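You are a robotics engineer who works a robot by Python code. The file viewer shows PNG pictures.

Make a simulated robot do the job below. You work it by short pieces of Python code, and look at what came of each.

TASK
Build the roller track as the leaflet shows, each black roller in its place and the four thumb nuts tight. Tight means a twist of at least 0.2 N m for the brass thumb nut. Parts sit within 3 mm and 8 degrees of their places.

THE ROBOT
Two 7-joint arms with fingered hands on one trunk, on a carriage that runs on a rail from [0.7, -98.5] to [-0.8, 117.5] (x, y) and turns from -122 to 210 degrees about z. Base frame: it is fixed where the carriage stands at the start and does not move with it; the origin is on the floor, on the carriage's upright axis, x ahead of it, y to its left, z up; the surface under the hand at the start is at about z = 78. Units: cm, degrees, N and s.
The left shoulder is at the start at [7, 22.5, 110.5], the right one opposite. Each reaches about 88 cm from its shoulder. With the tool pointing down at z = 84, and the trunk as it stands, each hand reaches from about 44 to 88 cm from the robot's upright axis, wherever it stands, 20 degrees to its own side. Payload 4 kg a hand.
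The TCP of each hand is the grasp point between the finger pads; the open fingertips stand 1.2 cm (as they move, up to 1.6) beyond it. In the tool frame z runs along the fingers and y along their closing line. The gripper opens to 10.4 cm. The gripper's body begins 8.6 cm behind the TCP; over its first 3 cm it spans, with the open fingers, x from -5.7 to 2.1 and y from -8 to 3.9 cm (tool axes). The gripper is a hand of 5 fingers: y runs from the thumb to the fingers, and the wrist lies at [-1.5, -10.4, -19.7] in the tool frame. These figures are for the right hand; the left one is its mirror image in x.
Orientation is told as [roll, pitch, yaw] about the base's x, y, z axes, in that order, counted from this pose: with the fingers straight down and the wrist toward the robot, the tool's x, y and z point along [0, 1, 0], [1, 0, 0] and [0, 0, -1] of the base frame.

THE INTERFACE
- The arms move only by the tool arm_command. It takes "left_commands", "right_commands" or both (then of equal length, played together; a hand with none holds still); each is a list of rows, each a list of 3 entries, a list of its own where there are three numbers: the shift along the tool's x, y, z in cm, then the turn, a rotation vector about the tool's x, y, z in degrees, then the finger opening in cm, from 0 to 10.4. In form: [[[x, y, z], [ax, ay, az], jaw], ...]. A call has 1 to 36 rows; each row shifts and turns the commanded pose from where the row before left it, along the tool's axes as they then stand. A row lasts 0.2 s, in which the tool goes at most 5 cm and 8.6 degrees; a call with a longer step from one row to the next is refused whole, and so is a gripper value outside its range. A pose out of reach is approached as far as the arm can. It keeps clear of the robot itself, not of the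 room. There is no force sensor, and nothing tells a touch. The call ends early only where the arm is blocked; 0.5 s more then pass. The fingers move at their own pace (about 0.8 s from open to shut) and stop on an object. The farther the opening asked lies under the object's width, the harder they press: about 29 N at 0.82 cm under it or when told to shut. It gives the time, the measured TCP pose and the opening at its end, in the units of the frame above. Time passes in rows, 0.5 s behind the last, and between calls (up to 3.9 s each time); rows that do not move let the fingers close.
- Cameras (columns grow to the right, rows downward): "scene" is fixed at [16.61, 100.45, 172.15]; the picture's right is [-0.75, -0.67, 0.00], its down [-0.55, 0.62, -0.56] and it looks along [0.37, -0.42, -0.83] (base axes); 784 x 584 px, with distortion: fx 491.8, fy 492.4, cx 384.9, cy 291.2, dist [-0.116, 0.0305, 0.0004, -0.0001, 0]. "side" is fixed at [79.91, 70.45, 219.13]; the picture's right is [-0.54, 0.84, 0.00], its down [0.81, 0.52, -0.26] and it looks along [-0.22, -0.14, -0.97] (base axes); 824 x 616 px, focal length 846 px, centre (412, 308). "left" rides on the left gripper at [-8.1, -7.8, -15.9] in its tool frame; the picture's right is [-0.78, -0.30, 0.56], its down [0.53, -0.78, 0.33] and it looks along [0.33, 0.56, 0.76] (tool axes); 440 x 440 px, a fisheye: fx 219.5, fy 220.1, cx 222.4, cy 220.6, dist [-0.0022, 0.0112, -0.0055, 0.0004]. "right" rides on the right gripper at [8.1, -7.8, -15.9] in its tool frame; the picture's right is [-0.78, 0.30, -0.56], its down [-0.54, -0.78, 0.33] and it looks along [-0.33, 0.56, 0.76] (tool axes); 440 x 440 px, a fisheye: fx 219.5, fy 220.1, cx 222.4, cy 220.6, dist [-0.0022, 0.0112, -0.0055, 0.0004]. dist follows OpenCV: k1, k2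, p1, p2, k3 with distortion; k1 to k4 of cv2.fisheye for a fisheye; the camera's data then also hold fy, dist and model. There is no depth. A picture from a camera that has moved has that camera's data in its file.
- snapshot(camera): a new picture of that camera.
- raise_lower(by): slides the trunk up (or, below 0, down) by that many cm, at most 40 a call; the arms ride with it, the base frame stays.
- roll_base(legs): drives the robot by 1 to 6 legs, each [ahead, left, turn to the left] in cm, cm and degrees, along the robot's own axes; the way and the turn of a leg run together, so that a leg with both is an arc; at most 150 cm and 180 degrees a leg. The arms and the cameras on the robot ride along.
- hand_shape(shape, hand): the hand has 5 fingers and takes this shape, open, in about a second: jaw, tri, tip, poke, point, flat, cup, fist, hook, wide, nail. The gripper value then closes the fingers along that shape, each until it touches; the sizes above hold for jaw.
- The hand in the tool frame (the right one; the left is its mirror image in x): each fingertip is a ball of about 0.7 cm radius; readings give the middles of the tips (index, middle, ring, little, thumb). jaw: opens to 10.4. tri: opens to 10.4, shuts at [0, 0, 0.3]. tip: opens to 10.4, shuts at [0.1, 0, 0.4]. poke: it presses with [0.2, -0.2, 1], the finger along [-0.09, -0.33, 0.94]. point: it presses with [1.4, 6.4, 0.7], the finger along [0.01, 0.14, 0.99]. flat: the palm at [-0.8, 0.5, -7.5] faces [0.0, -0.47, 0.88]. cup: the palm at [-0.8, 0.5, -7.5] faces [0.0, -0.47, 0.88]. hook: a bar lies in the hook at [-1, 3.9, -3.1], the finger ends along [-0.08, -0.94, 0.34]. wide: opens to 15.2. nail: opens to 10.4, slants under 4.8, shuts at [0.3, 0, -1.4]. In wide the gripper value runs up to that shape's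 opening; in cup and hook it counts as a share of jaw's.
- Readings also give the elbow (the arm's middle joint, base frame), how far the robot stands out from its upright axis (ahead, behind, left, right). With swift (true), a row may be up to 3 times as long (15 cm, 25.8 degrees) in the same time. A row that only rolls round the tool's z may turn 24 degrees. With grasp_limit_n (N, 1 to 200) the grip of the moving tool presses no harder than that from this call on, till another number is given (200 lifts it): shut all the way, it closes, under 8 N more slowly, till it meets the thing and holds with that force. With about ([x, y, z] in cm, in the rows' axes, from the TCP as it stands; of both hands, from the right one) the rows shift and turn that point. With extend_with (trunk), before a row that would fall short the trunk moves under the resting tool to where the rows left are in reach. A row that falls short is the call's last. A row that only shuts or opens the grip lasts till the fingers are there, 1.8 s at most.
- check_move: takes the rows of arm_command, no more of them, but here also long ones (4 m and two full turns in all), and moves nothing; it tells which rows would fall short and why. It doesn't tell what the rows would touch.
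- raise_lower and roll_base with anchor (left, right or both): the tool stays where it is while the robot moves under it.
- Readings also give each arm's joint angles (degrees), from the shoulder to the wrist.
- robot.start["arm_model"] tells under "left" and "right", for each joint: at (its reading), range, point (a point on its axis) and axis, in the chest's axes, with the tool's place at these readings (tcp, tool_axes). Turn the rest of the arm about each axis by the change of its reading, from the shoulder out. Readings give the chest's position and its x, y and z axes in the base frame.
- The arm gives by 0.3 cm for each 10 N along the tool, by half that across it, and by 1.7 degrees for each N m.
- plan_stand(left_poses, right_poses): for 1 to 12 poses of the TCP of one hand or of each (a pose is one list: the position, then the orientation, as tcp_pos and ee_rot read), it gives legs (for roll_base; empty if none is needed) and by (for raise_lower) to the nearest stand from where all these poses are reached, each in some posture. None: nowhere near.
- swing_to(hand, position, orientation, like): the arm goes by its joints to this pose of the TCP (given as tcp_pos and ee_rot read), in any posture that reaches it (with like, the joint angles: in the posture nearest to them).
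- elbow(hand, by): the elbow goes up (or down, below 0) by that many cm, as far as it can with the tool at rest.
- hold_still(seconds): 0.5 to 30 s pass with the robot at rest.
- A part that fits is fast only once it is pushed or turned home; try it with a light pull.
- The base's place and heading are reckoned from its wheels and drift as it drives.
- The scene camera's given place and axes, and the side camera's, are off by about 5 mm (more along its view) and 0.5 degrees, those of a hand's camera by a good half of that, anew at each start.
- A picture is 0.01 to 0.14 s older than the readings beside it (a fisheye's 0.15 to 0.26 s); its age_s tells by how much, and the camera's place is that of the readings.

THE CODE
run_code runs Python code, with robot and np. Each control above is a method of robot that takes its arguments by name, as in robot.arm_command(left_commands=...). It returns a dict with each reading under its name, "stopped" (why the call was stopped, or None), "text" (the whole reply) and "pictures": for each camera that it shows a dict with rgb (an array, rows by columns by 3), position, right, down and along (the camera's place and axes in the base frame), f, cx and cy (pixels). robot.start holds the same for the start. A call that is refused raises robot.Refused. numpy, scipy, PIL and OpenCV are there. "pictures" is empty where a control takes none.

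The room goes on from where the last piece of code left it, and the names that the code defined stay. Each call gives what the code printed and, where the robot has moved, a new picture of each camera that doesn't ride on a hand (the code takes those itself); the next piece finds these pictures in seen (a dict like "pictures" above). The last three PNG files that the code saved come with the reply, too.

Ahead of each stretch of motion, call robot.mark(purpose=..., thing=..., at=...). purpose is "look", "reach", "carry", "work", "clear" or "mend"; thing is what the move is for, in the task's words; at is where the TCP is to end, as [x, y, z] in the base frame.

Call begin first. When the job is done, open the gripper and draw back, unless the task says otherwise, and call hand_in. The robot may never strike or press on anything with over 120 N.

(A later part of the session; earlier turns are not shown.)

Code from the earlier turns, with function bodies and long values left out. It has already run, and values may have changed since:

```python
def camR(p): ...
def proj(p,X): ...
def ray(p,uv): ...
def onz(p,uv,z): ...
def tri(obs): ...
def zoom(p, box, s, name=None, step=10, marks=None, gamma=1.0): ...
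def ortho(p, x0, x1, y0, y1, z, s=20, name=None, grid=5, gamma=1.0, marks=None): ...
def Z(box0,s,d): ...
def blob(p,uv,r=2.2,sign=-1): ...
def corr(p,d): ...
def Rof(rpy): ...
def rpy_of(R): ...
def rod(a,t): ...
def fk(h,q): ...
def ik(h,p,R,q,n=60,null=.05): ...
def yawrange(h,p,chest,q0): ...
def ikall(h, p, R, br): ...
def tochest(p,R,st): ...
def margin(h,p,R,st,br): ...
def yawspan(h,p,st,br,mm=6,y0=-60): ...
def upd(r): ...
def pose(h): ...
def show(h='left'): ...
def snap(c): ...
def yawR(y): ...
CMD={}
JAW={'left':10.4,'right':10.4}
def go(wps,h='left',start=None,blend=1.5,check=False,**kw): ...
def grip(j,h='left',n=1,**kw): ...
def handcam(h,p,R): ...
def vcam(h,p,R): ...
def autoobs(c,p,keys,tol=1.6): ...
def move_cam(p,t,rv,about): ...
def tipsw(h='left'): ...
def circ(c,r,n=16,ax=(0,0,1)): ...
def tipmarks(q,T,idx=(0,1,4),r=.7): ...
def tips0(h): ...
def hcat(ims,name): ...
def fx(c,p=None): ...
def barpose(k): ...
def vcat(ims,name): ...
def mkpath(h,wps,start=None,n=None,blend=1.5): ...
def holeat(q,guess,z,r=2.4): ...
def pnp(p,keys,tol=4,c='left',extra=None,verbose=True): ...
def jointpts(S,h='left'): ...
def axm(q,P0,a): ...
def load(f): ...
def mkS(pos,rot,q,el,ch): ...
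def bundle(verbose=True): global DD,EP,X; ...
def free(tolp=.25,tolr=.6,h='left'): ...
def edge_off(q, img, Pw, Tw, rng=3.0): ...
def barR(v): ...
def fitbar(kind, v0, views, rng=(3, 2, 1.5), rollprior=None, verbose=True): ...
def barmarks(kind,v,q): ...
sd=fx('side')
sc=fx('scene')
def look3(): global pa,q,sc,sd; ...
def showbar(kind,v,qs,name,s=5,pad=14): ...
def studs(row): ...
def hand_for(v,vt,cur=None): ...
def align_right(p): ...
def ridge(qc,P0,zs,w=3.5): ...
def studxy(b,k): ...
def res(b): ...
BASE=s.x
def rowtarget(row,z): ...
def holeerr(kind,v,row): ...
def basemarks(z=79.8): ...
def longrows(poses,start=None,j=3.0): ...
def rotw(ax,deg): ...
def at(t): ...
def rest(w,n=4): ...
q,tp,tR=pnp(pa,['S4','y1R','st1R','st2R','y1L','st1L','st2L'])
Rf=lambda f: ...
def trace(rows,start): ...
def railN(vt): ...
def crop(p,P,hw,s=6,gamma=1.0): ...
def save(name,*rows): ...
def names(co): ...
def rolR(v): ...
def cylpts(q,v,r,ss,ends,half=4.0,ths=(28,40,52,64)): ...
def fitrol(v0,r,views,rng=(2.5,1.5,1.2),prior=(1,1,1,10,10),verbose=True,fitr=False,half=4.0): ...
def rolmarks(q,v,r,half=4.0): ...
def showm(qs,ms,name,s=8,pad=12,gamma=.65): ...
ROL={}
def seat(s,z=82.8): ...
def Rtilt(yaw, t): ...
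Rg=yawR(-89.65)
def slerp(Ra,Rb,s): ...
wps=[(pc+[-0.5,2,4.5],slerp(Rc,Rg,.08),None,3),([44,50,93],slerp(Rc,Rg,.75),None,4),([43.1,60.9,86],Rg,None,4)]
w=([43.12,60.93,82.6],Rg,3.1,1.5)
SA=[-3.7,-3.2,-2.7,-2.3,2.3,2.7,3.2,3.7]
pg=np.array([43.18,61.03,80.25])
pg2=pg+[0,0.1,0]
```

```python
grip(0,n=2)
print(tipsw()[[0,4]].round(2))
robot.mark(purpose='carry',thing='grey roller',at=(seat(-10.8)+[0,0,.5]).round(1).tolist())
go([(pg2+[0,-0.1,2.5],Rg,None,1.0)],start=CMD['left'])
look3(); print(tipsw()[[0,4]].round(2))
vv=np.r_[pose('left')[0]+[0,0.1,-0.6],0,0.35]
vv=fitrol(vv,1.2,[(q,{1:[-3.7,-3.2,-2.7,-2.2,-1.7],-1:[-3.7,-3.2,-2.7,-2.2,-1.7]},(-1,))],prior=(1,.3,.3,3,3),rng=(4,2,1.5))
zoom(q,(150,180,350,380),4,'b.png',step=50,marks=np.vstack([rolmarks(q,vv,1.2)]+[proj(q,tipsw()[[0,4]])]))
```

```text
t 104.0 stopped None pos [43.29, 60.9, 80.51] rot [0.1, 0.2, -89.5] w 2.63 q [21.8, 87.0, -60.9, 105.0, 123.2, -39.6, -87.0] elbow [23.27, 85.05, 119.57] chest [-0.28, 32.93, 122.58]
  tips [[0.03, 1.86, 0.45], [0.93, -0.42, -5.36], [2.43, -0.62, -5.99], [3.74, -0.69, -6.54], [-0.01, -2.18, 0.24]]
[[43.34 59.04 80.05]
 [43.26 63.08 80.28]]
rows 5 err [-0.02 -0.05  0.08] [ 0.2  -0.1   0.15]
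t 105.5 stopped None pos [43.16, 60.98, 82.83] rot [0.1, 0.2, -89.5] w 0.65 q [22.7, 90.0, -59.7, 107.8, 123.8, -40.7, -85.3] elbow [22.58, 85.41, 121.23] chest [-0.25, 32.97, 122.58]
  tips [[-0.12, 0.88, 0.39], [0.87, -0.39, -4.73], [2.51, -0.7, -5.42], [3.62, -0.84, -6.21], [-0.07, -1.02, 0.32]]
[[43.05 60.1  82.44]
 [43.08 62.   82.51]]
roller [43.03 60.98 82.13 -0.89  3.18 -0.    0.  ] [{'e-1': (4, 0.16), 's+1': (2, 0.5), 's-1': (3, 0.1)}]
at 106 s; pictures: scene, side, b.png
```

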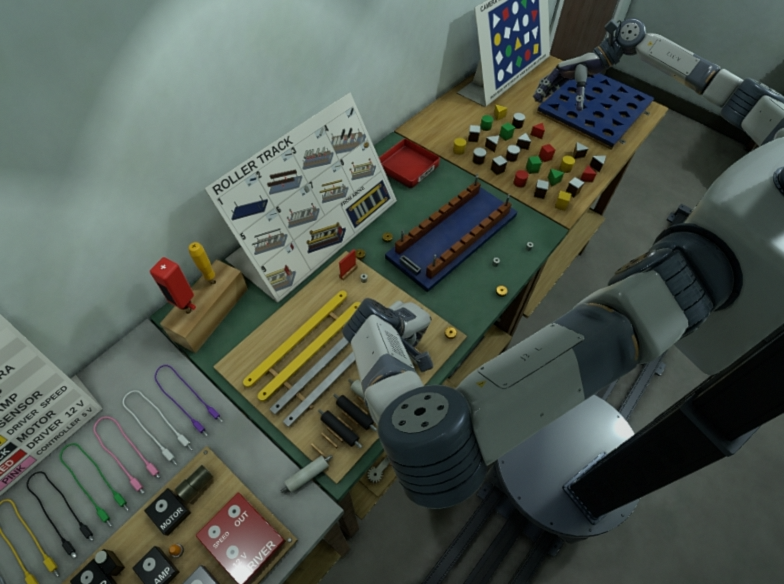

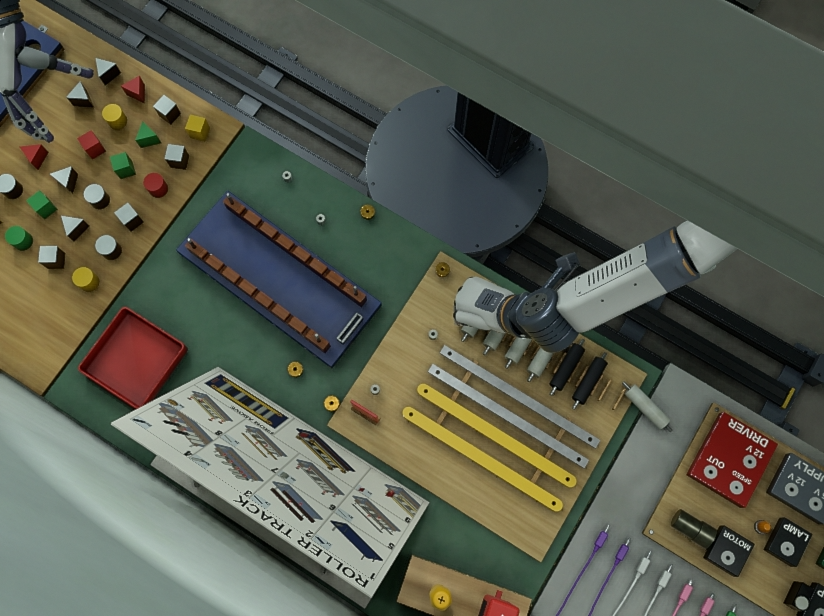

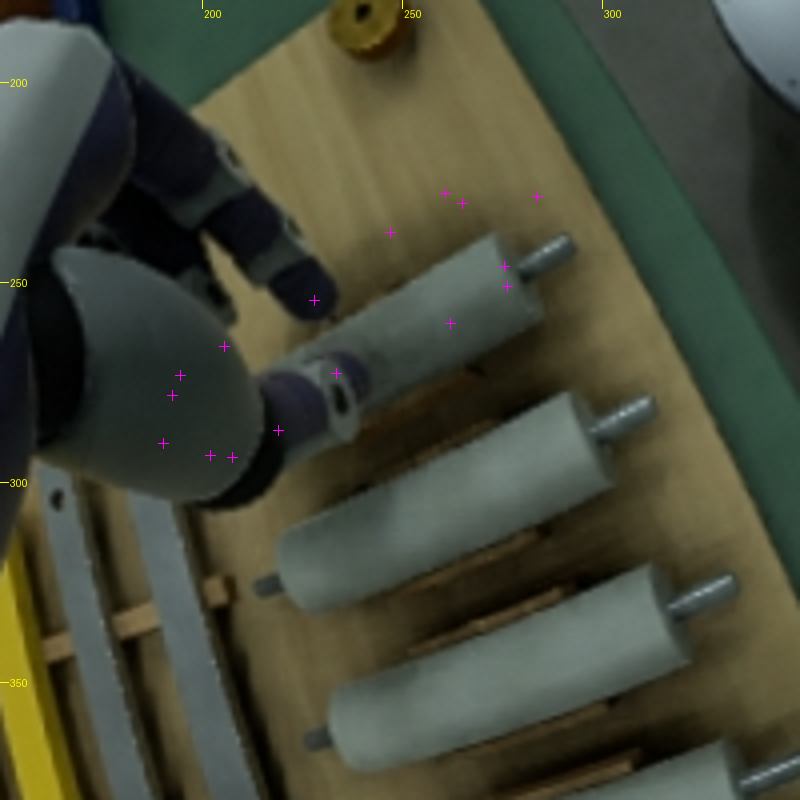

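```python
save('a.png',[crop(sd,[43,87,79],22,20,.7),crop(sc,[43,87,79],22,20,.7)])
zoom(q,(215,260,365,440),6,'b.png',step=10,gamma=.7)
print(proj(sd,np.array([43,87,79.])),proj(sc,np.array([43,87,79.])))
```

```text
[611.53 395.13] [323.25 446.32]
at 106 s; pictures: a.png, b.png
```

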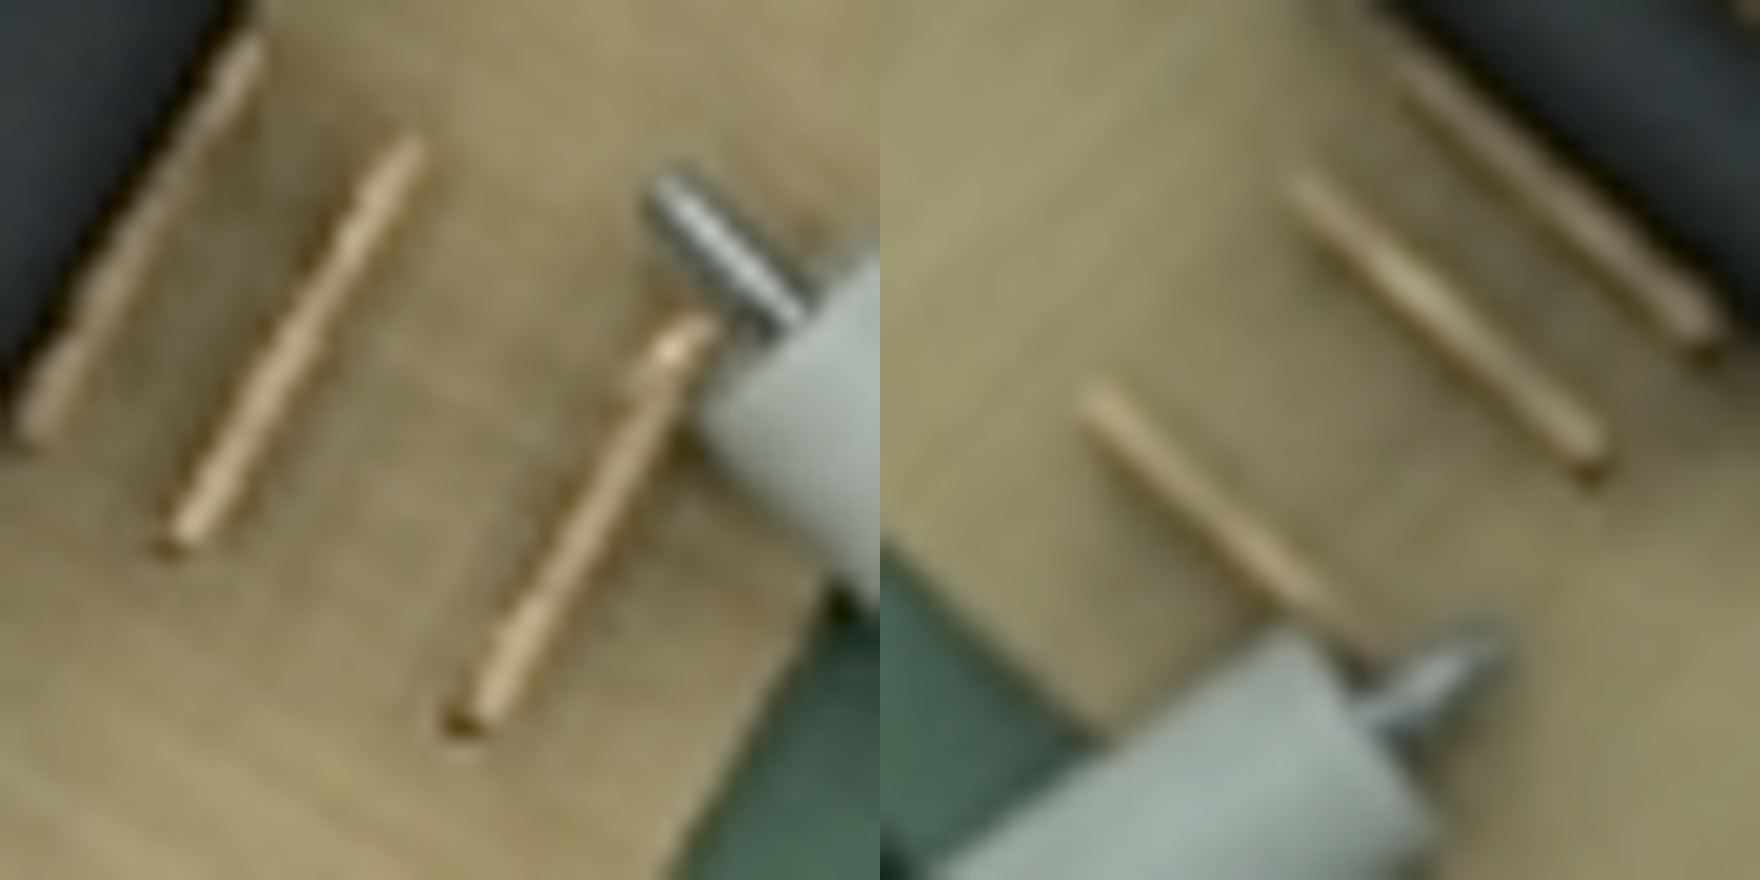

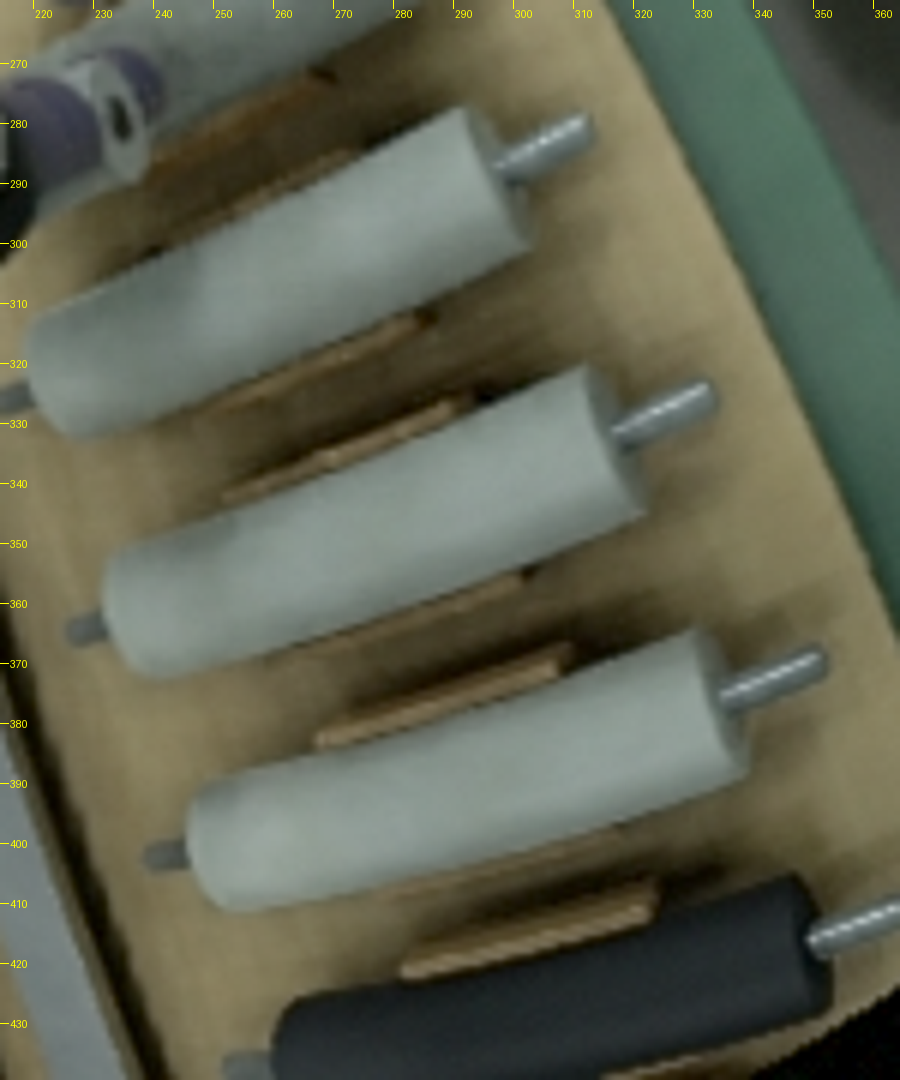

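```python
def T2(a,b): return tri([(sd,a),(sc,b)])
for a,b in [((599.0,399.0),(321.5,432.75)),((610.0,380.0),(336,445.5)),((614.2,408.0),(311.3,443.3))]:
    try: print(T2(a,b))
    except Exception as e: print(e); break
```

```text
(array([44.89, 85.47, 79.76]), [array([-0., -0.]), array([-0.,  0.])])
(array([41.1 , 85.43, 79.79]), [array([-0.1, -0.2]), array([-0.2,  0.1])])
(array([44.86, 88.27, 79.9 ]), [array([-0.2, -0.2]), array([-0.2,  0.1])])
at 106 s; pictures: none, as the robot has not moved
```

```python
robot.mark(purpose='mend',thing='grey roller',at=[43.15,61.08,82.6])
Rl=yawR(0.35)
w=([43.15,61.08,82.7],Rl,9.0,1.5)
wps=[([43.15,61.08,84.5],yawR(-45),9.0,2),w]+rest(w,4)
go(wps,start=CMD['left'],check=True)
go(wps,start=CMD['left'])
look3(); print(tipsw()[[0,4]].round(2))
zoom(q,(120,140,400,420),3.5,'b.png',step=50,marks=np.vstack([rolmarks(q,ROL[k],1.2) for k in ('g1','g2')]+[proj(q,tipsw()[[0,4]])]))
save('a.png',[crop(sd,[43,61,80],44,10,.75),crop(sc,[43,61,80],44,10,.75)])
```

```text
15 every row is in reach
left fingertips at the last pose, as now bent (base frame): [[44.0, 60.9, 82.4], [42.8, 61.9, 87.5], [42.5, 63.5, 88.3], [42.4, 64.6, 89.0], [42.2, 61.0, 82.5]]
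rows 15 err [ 0.03 -0.16  0.09] [0.1  0.1  0.25]
t 108.8 stopped None pos [43.18, 60.92, 82.79] rot [0.1, 0.1, 0.6] w 9.03 q [44.7, 91.7, -93.5, 133.3, 6.9, -51.1, 97.1] elbow [21.6, 85.47, 121.47] chest [-0.31, 32.96, 122.26]
  tips [[0.02, 5.24, 0.38], [0.87, -0.39, -4.73], [2.51, -0.7, -5.42], [3.62, -0.84, -6.21], [0.02, -5.28, 0.34]]
[[48.42 61.   82.4 ]
 [37.9  60.89 82.46]]
at 109 s; pictures: scene, side, b.png, a.png
```

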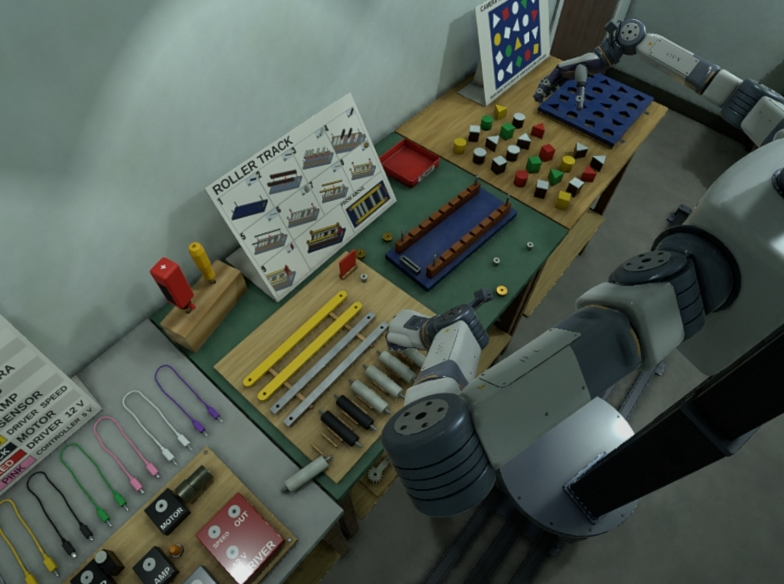

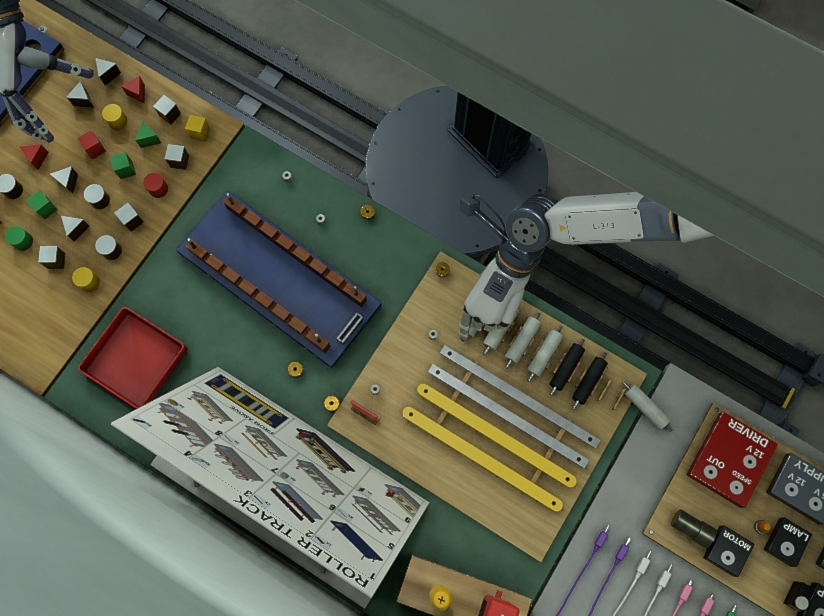

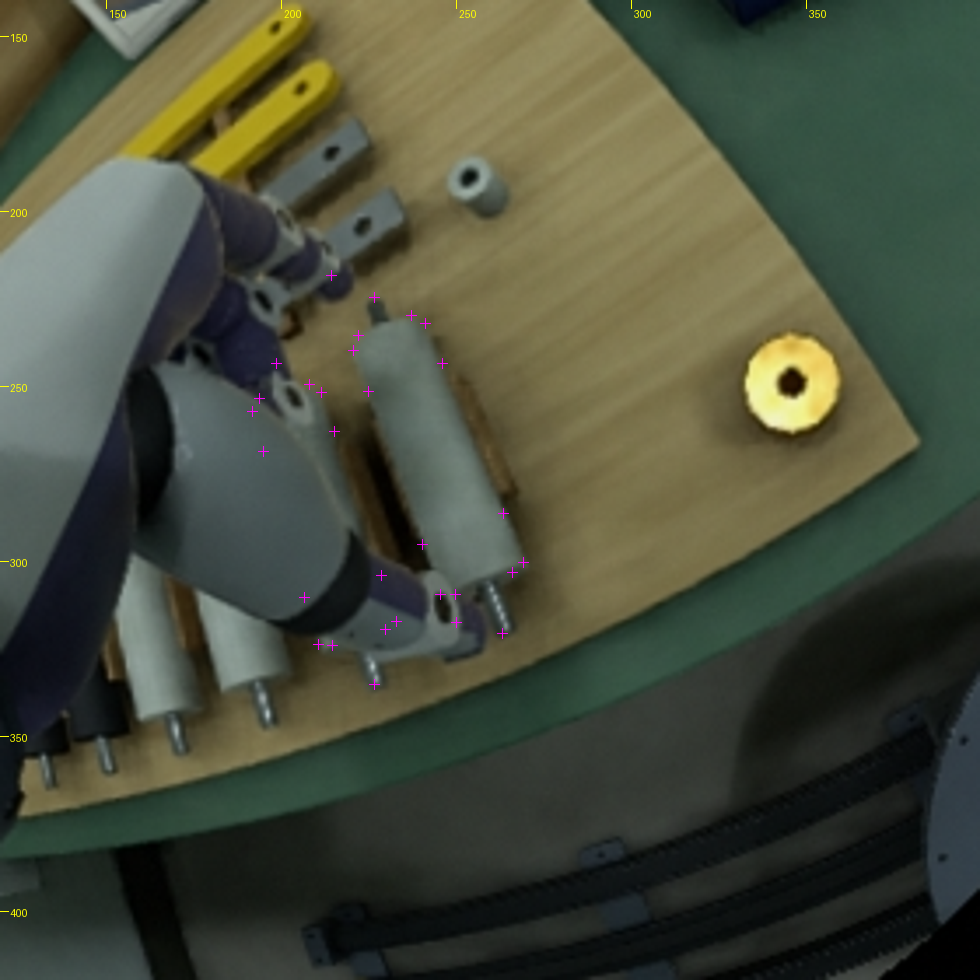

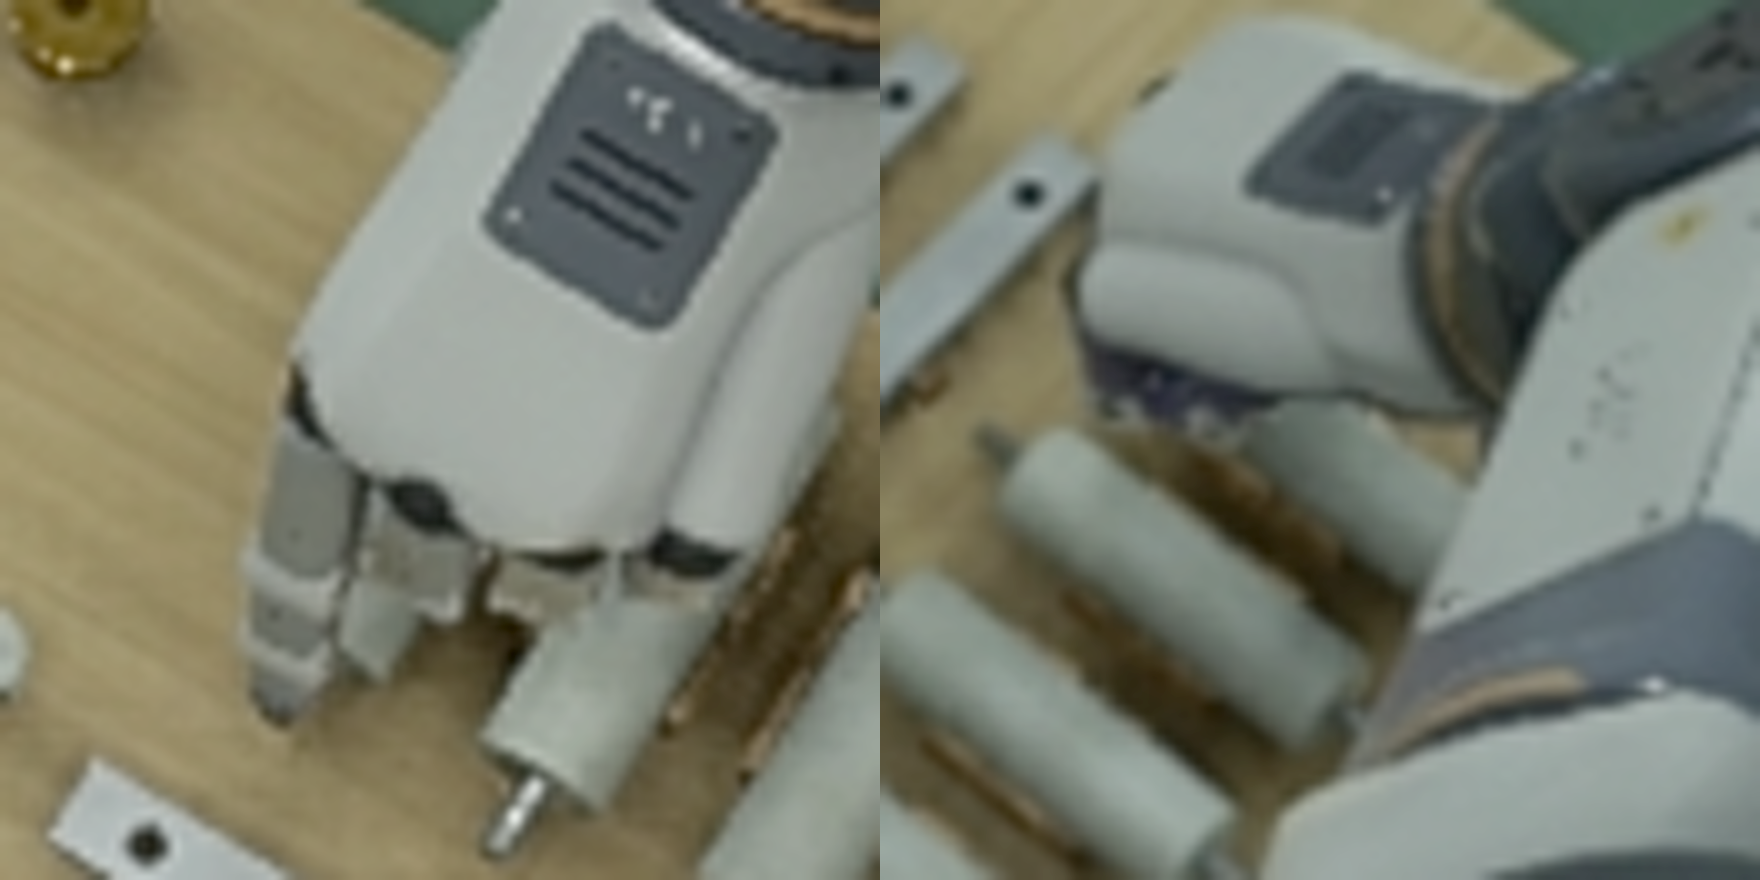

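```python
robot.mark(purpose='reach',thing='grey roller',at=[43.15,61.08,81.2])
pg=np.array([43.13,61.2,81.12]); Rl=yawR(0.15)
go([(pg+[0,0,1.0],Rl,None,0.8),(pg,Rl,None,0.6)],start=CMD['left'])
grip(0,n=1,grasp_limit_n=12)
print(tipsw()[[0,4]].round(2))
look3()
zoom(q,(150,170,330,350),5,'b.png',step=50,marks=np.vstack([rolmarks(q,ROL[k],1.2) for k in ('g1',)]+[proj(q,tipsw()[[0,4]])]))
```

```text
rows 4 err [-0.01 -0.14 -0.03] [0.1  0.1  0.15]
t 110.0 stopped None pos [43.12, 61.06, 81.09] rot [0.1, 0.1, 0.3] w 9.03 q [43.4, 89.8, -94.4, 131.0, 4.0, -50.5, 99.3] elbow [22.3, 85.67, 120.74] chest [-0.31, 32.96, 122.26]
  tips [[0.02, 5.24, 0.38], [0.87, -0.39, -4.73], [2.51, -0.7, -5.42], [3.62, -0.84, -6.21], [0.02, -5.28, 0.34]]
t 110.7 stopped None pos [43.13, 61.07, 81.09] rot [0.2, 0.1, 0.5] w 7.91 q [43.4, 89.9, -94.4, 131.0, 3.9, -50.5, 99.3] elbow [22.3, 85.67, 120.74] chest [-0.3, 32.96, 122.26]
  tips [[0.05, 4.61, 0.38], [0.87, -0.39, -4.73], [2.51, -0.7, -5.42], [3.62, -0.84, -6.21], [0.01, -4.92, 0.34]]
[[47.74 61.16 80.7 ]
 [38.21 61.04 80.76]]
at 111 s; pictures: scene, side, b.png
```

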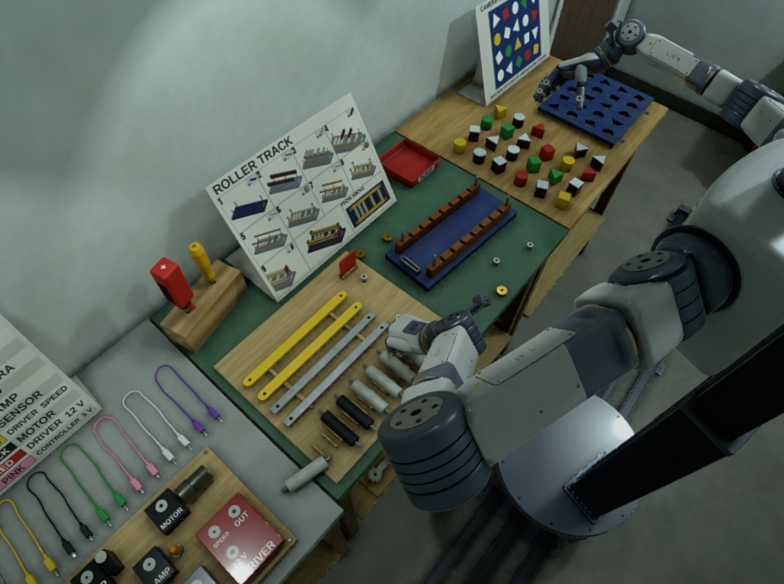

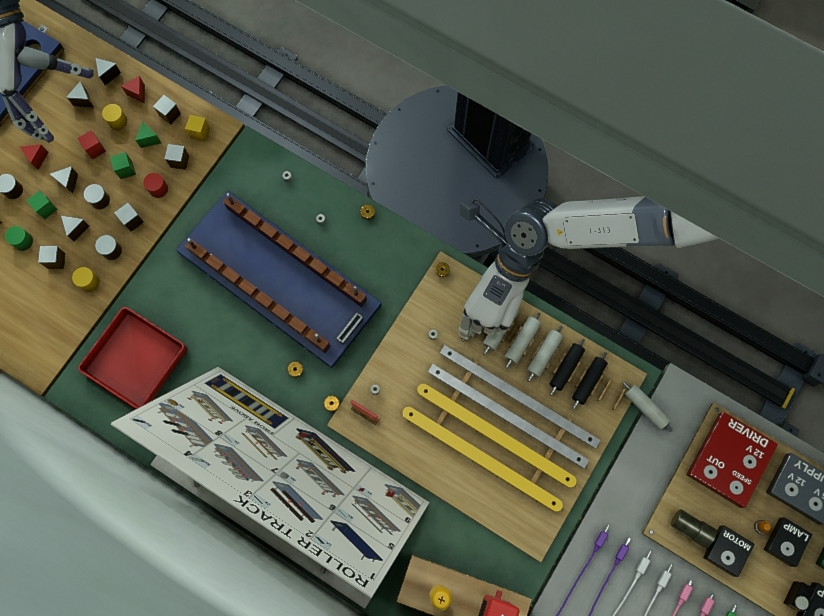

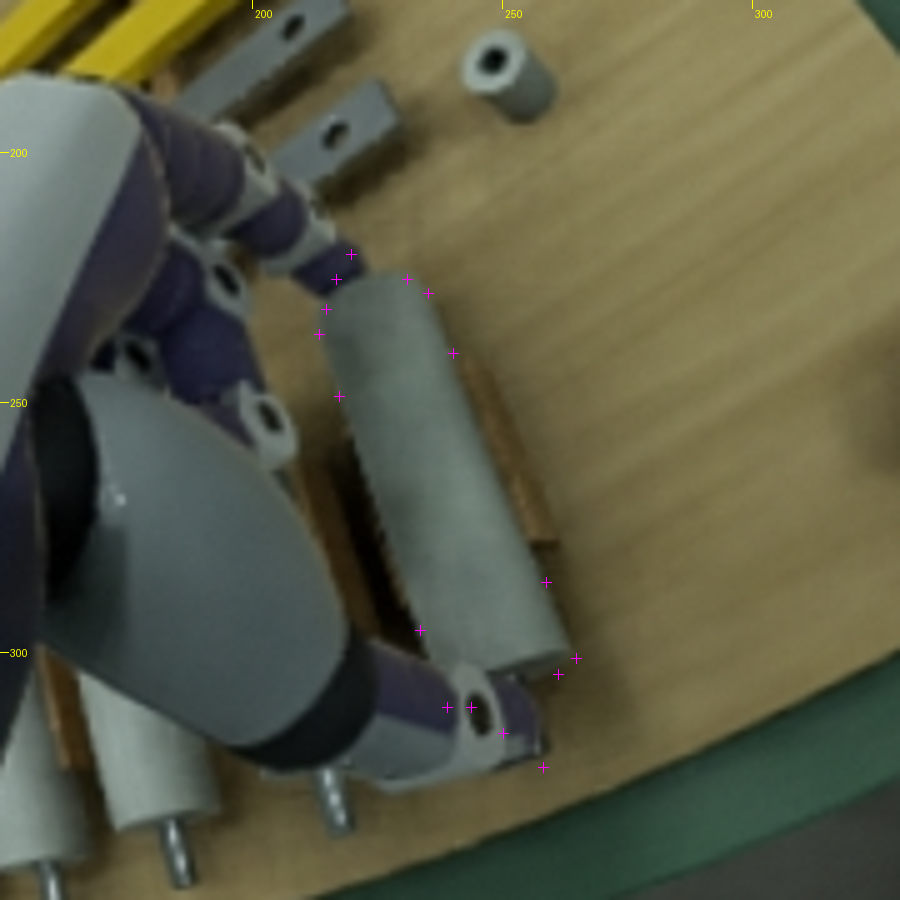

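```python
robot.mark(purpose='carry',thing='grey roller',at=(seat(-10.8)+[0,0,1.5]).round(1).tolist())
go([(pg+[0,0,2.5],Rl,None,0.9)],start=CMD['left'])
look3(); print(tipsw()[[0,4]].round(2))
vv=np.r_[pose('left')[0]+[0,0,-1.3],0,0.35]
SH_={1:[-3.5,-2.5,-1.5,-.5,.5,1.5,2.5,3.5],-1:[-3,-2.5,-1.5,-.5,.5,1.5,2.5,3.5]}
vv=fitrol(vv,1.2,[(q,SH_,(1,-1))],prior=(1,.5,.3,3,3),rng=(4,2,1.5))
zoom(q,(150,170,330,350),5,'b.png',step=50,marks=np.vstack([rolmarks(q,vv,1.2)]+[proj(q,tipsw()[[0,4]])]))
```

```text
rows 5 err [ 0.12 -0.16 -0.12] [0.2  0.1  0.15]
t 112.1 stopped None pos [43.25, 61.04, 83.5] rot [0.2, 0.1, 0.3] w 7.83 q [44.7, 92.8, -92.2, 134.3, 8.4, -51.1, 95.8] elbow [21.05, 85.92, 122.37] chest [-0.3, 32.96, 122.26]
  tips [[0.03, 4.51, 0.41], [0.95, -0.21, -5.69], [2.44, -0.67, -6.46], [3.64, -0.63, -7.0], [-0.01, -4.65, 0.31]]
[[47.76 61.1  83.08]
 [38.6  61.01 83.2 ]]
roller [43.46 61.03 82.26 -5.15  2.3   0.   -0.  ] [{'e+1': (5, 0.08), 'e-1': (7, 0.5), 's+1': (8, 0.12), 's-1': (8, 0.13)}]
at 112 s; pictures: scene, side, b.png
```

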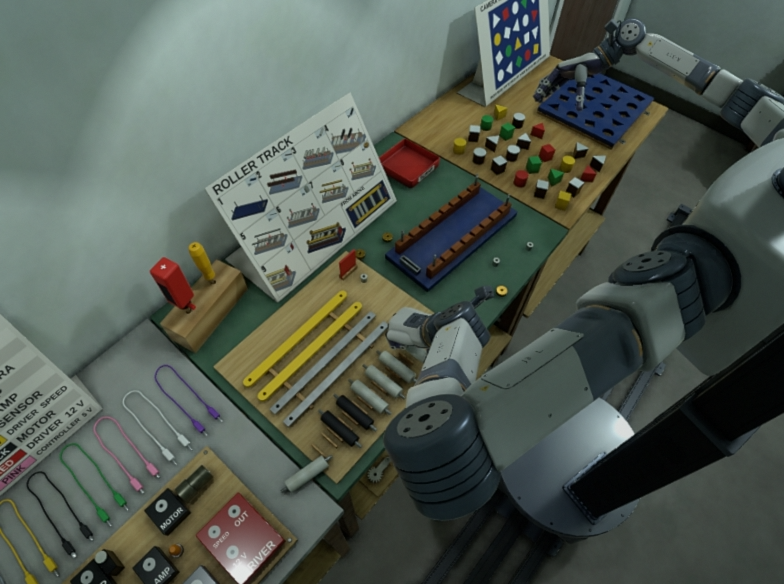

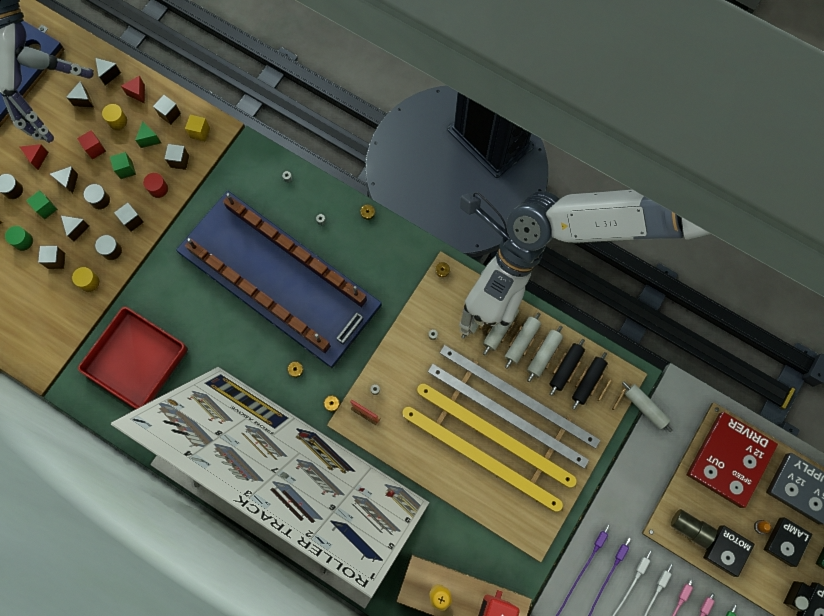

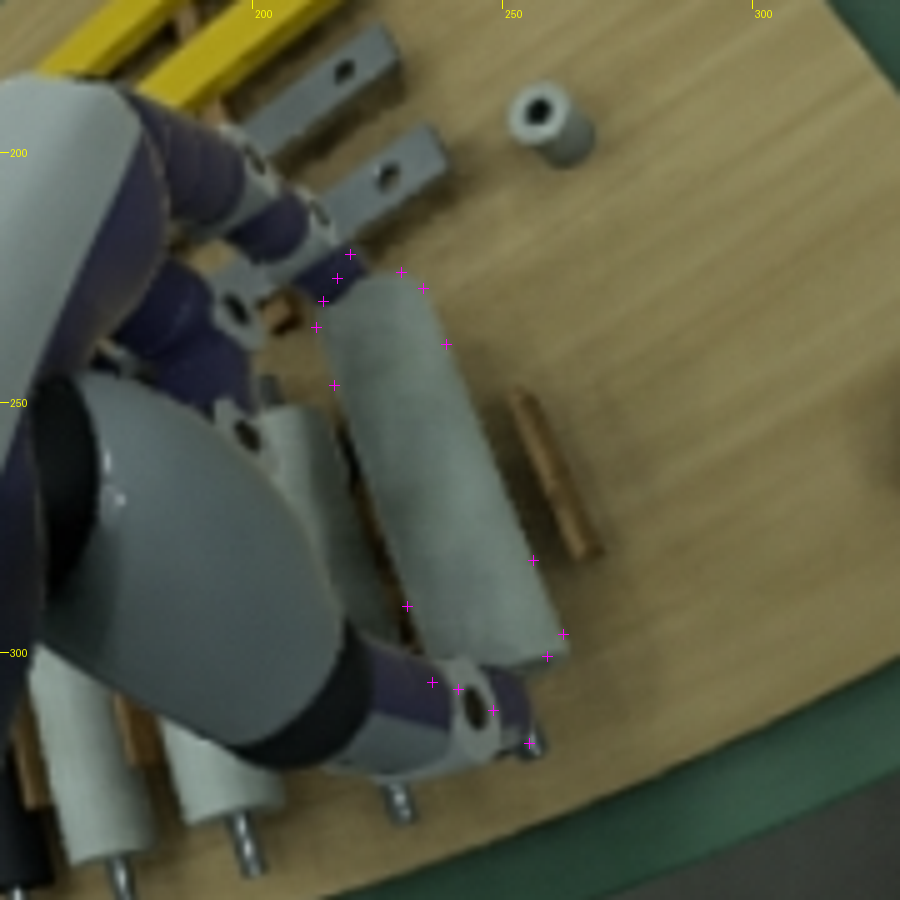

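```python
Rb=yawR(BASE[2])
w=(seat(-10.8,86.0)+[0,0.1,0],Rb,None,2.0)
wps=[([45,56,90.5],Rl,None,4),(seat(8,91),Rb,None,4.5),(seat(-9.5,89),Rb,None,4),w]+rest(w,3)
go(wps,start=CMD['left'],check=True)
go(wps,start=CMD['left'])
look3(); qr=align_right(snap('right')); print(tipsw()[[0,4]].round(2))
def notchmarks(q,ss=(-10.8,-7.2,-3.6,0,3.6,7.2,10.8),rows=(-5.8,-4.2,4.2,5.8),hw=0.5):
    a=np.radians(BASE[2]); ex=np.array([np.cos(a),np.sin(a),0]); 
    return proj(q,np.array([seat(s+d,83.2)+ex*r for s in ss for d in (-hw,hw) for r in rows]))
vv=np.r_[pose('left')[0]+[0,0,-1.31],0,BASE[2]]
zoom(q,(130,130,350,350),4.5,'b.png',step=50,gamma=.7,marks=np.vstack([rolmarks(q,vv,1.2),notchmarks(q)]))
showm([sd,sc,qr],[np.vstack([rolmarks(c_,vv,1.2),notchmarks(c_,(-10.8,-7.2))]) for c_ in (sd,sc,qr)],'a.png')
```

```text
16 every row is in reach
left fingertips at the last pose, as now bent (base frame): [[59.7, 17.2, 85.6], [55.0, 18.4, 91.7], [54.8, 20.0, 92.5], [54.9, 21.1, 93.0], [50.6, 17.9, 85.7]]
rows 16 err [ 0.04 -0.23 -0.01] [-0.01 -0.1  -0.02]
t 115.5 stopped None pos [55.25, 17.41, 85.99] rot [0.0, -0.1, -4.4] w 7.78 q [62.8, 14.6, -84.3, 90.2, 26.7, -86.0, 87.0] elbow [42.66, 51.88, 107.39] chest [-0.17, 32.95, 122.37]
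  tips [[0.03, 4.51, 0.41], [0.91, -0.3, -5.76], [2.5, -0.39, -6.46], [3.68, -0.58, -7.0], [-0.01, -4.65, 0.31]]
right shift [[-0.3400000035762787, -0.029999999329447746], [-0.5600000023841858, -0.019999999552965164], [-0.6100000143051147, 0.15000000596046448]]
[[59.75 17.09 85.59]
 [50.61 17.76 85.67]]
at 116 s; pictures: scene, side, b.png, a.png
```

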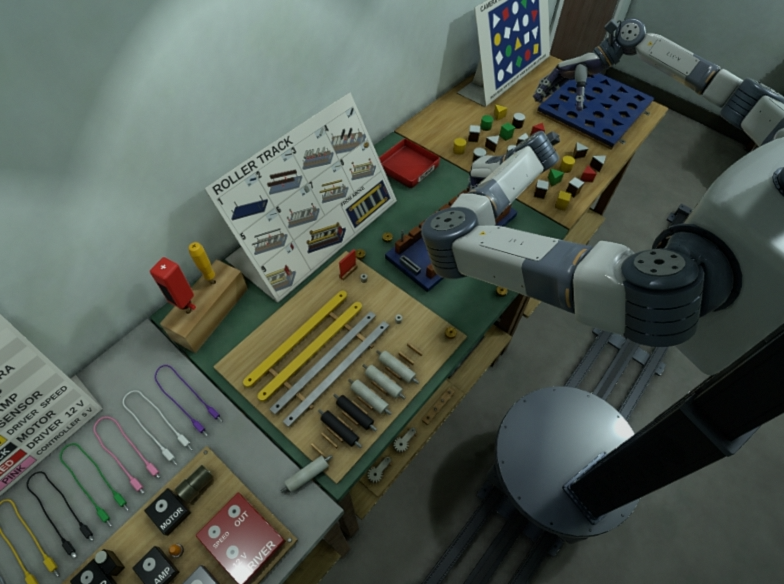

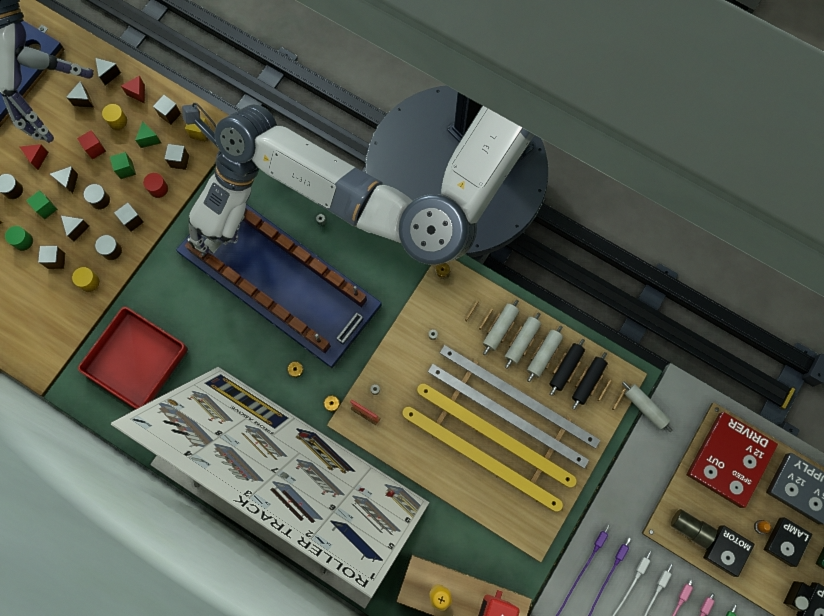

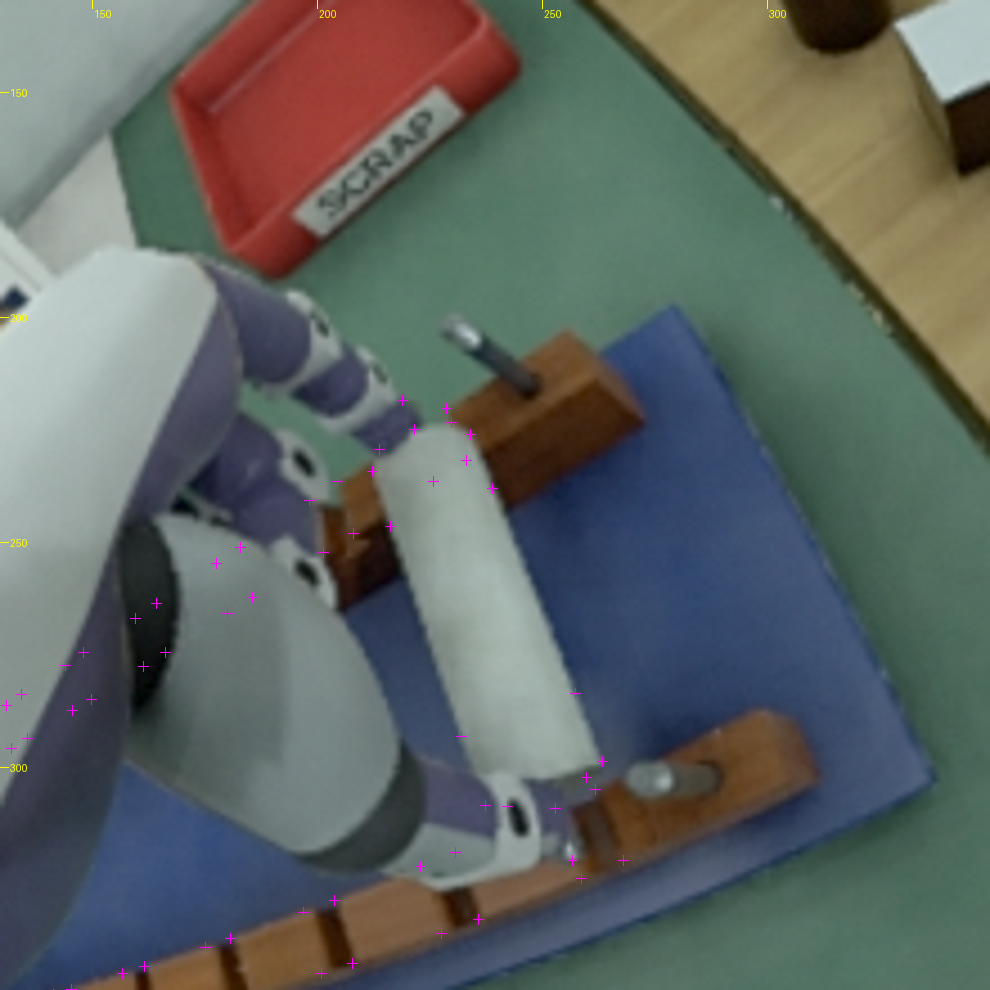

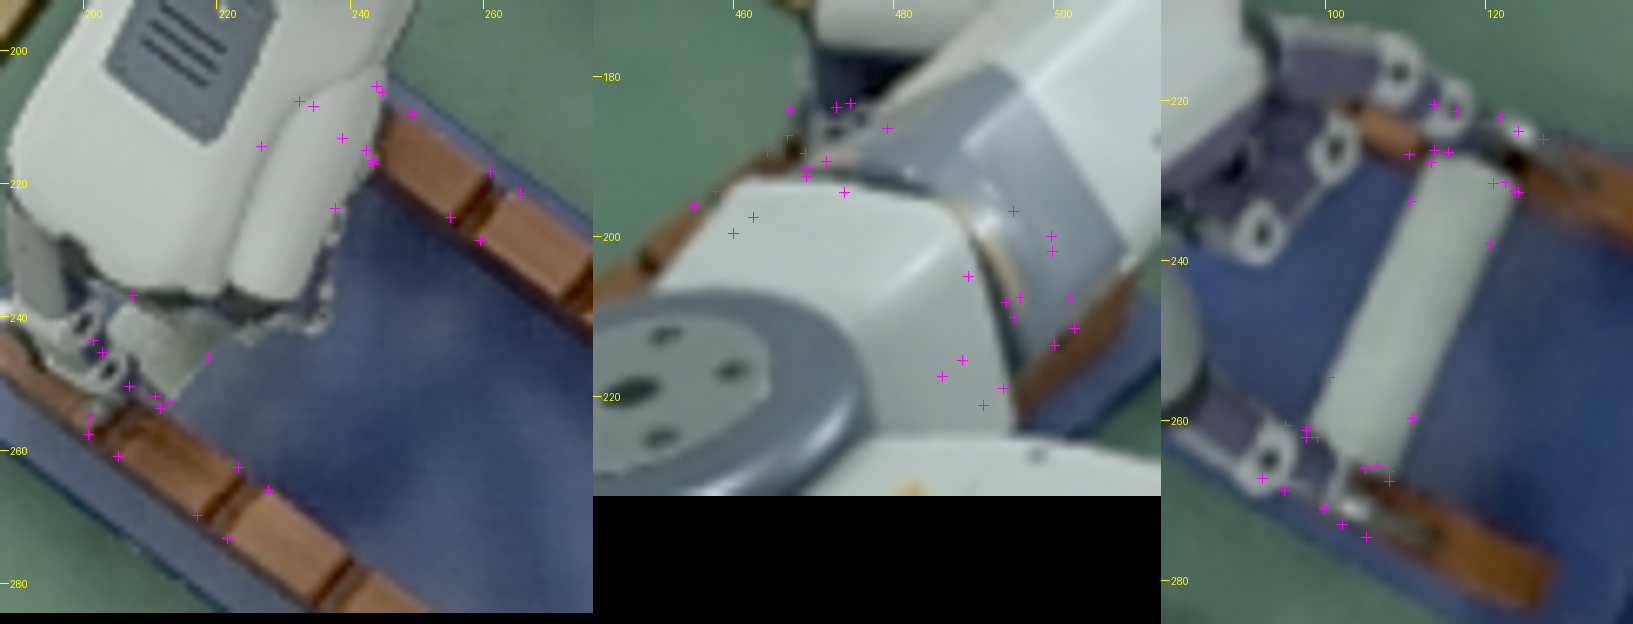

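```python
def rolerr(v,s):
    a=np.radians(BASE[2]); ex=np.array([np.cos(a),np.sin(a),0]); ey=np.array([-np.sin(a),np.cos(a),0]); d=v[:3]-seat(s)
    return np.array([d@ex,d@ey,d[2],v[3],v[4]-BASE[2]]).round(2)
SF=[-3.4,-2.6,-1.8,-1,0,1,1.8,2.6,3.4]
def rolhand(s,use=(1,1,0)):
    vv=np.r_[pose('left')[0]+[0,0,-1.35],0,BASE[2]]
    vw=[(q,SH_,(1,)),(qr,SF,(1,-1)),(sd,{1:[3.2,3.5],-1:[3.2,3.5]},())]
    v_=fitrol(vv,1.2,[a for a,u in zip(vw,use) if u],prior=(.3,.3,.15,1.5,1.5),rng=(2.5,1.5,1.2)); print('err',rolerr(v_,s),'rel',(v_[:3]-pose('left')[0]).round(2)); return v_
rolhand(-10.8,(1,0,0)); rolhand(-10.8,(0,1,0)); vv=rolhand(-10.8)
showm([q,sd,qr],[np.vstack([rolmarks(c_,vv,1.2),notchmarks(c_,(-10.8,))]) for c_ in (q,sd,qr)],'a.png',s=10)
```

```text
roller [55.17 17.44 84.62 -0.47 -4.39 -0.   -0.  ] [{'e+1': (6, 0.27), 's+1': (8, 0.05), 's-1': (8, 0.08)}]
err [-0.03 -0.1   1.82 -0.47 -0.01] rel [-0.08  0.03 -1.37]
roller [55.28 17.32 84.71  0.17 -4.71  0.    0.  ] [{'e+1': (6, 0.3), 'e-1': (8, 0.52), 's+1': (9, 0.04), 's-1': (9, 0.06)}]
err [ 0.09 -0.21  1.91  0.17 -0.33] rel [ 0.03 -0.09 -1.28]
roller [55.23 17.45 84.59 -0.54 -4.3   0.    0.  ] [{'e+1': (5, 0.16), 's+1': (8, 0.05), 's-1': (8, 0.07)}, {'e+1': (8, 0.58), 'e-1': (8, 0.52), 's+1': (9, 0.07), 's-1': (9, 0.06)}]
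err [ 0.03 -0.08  1.79 -0.54  0.08] rel [-0.02  0.04 -1.4 ]
at 116 s; pictures: a.png
```

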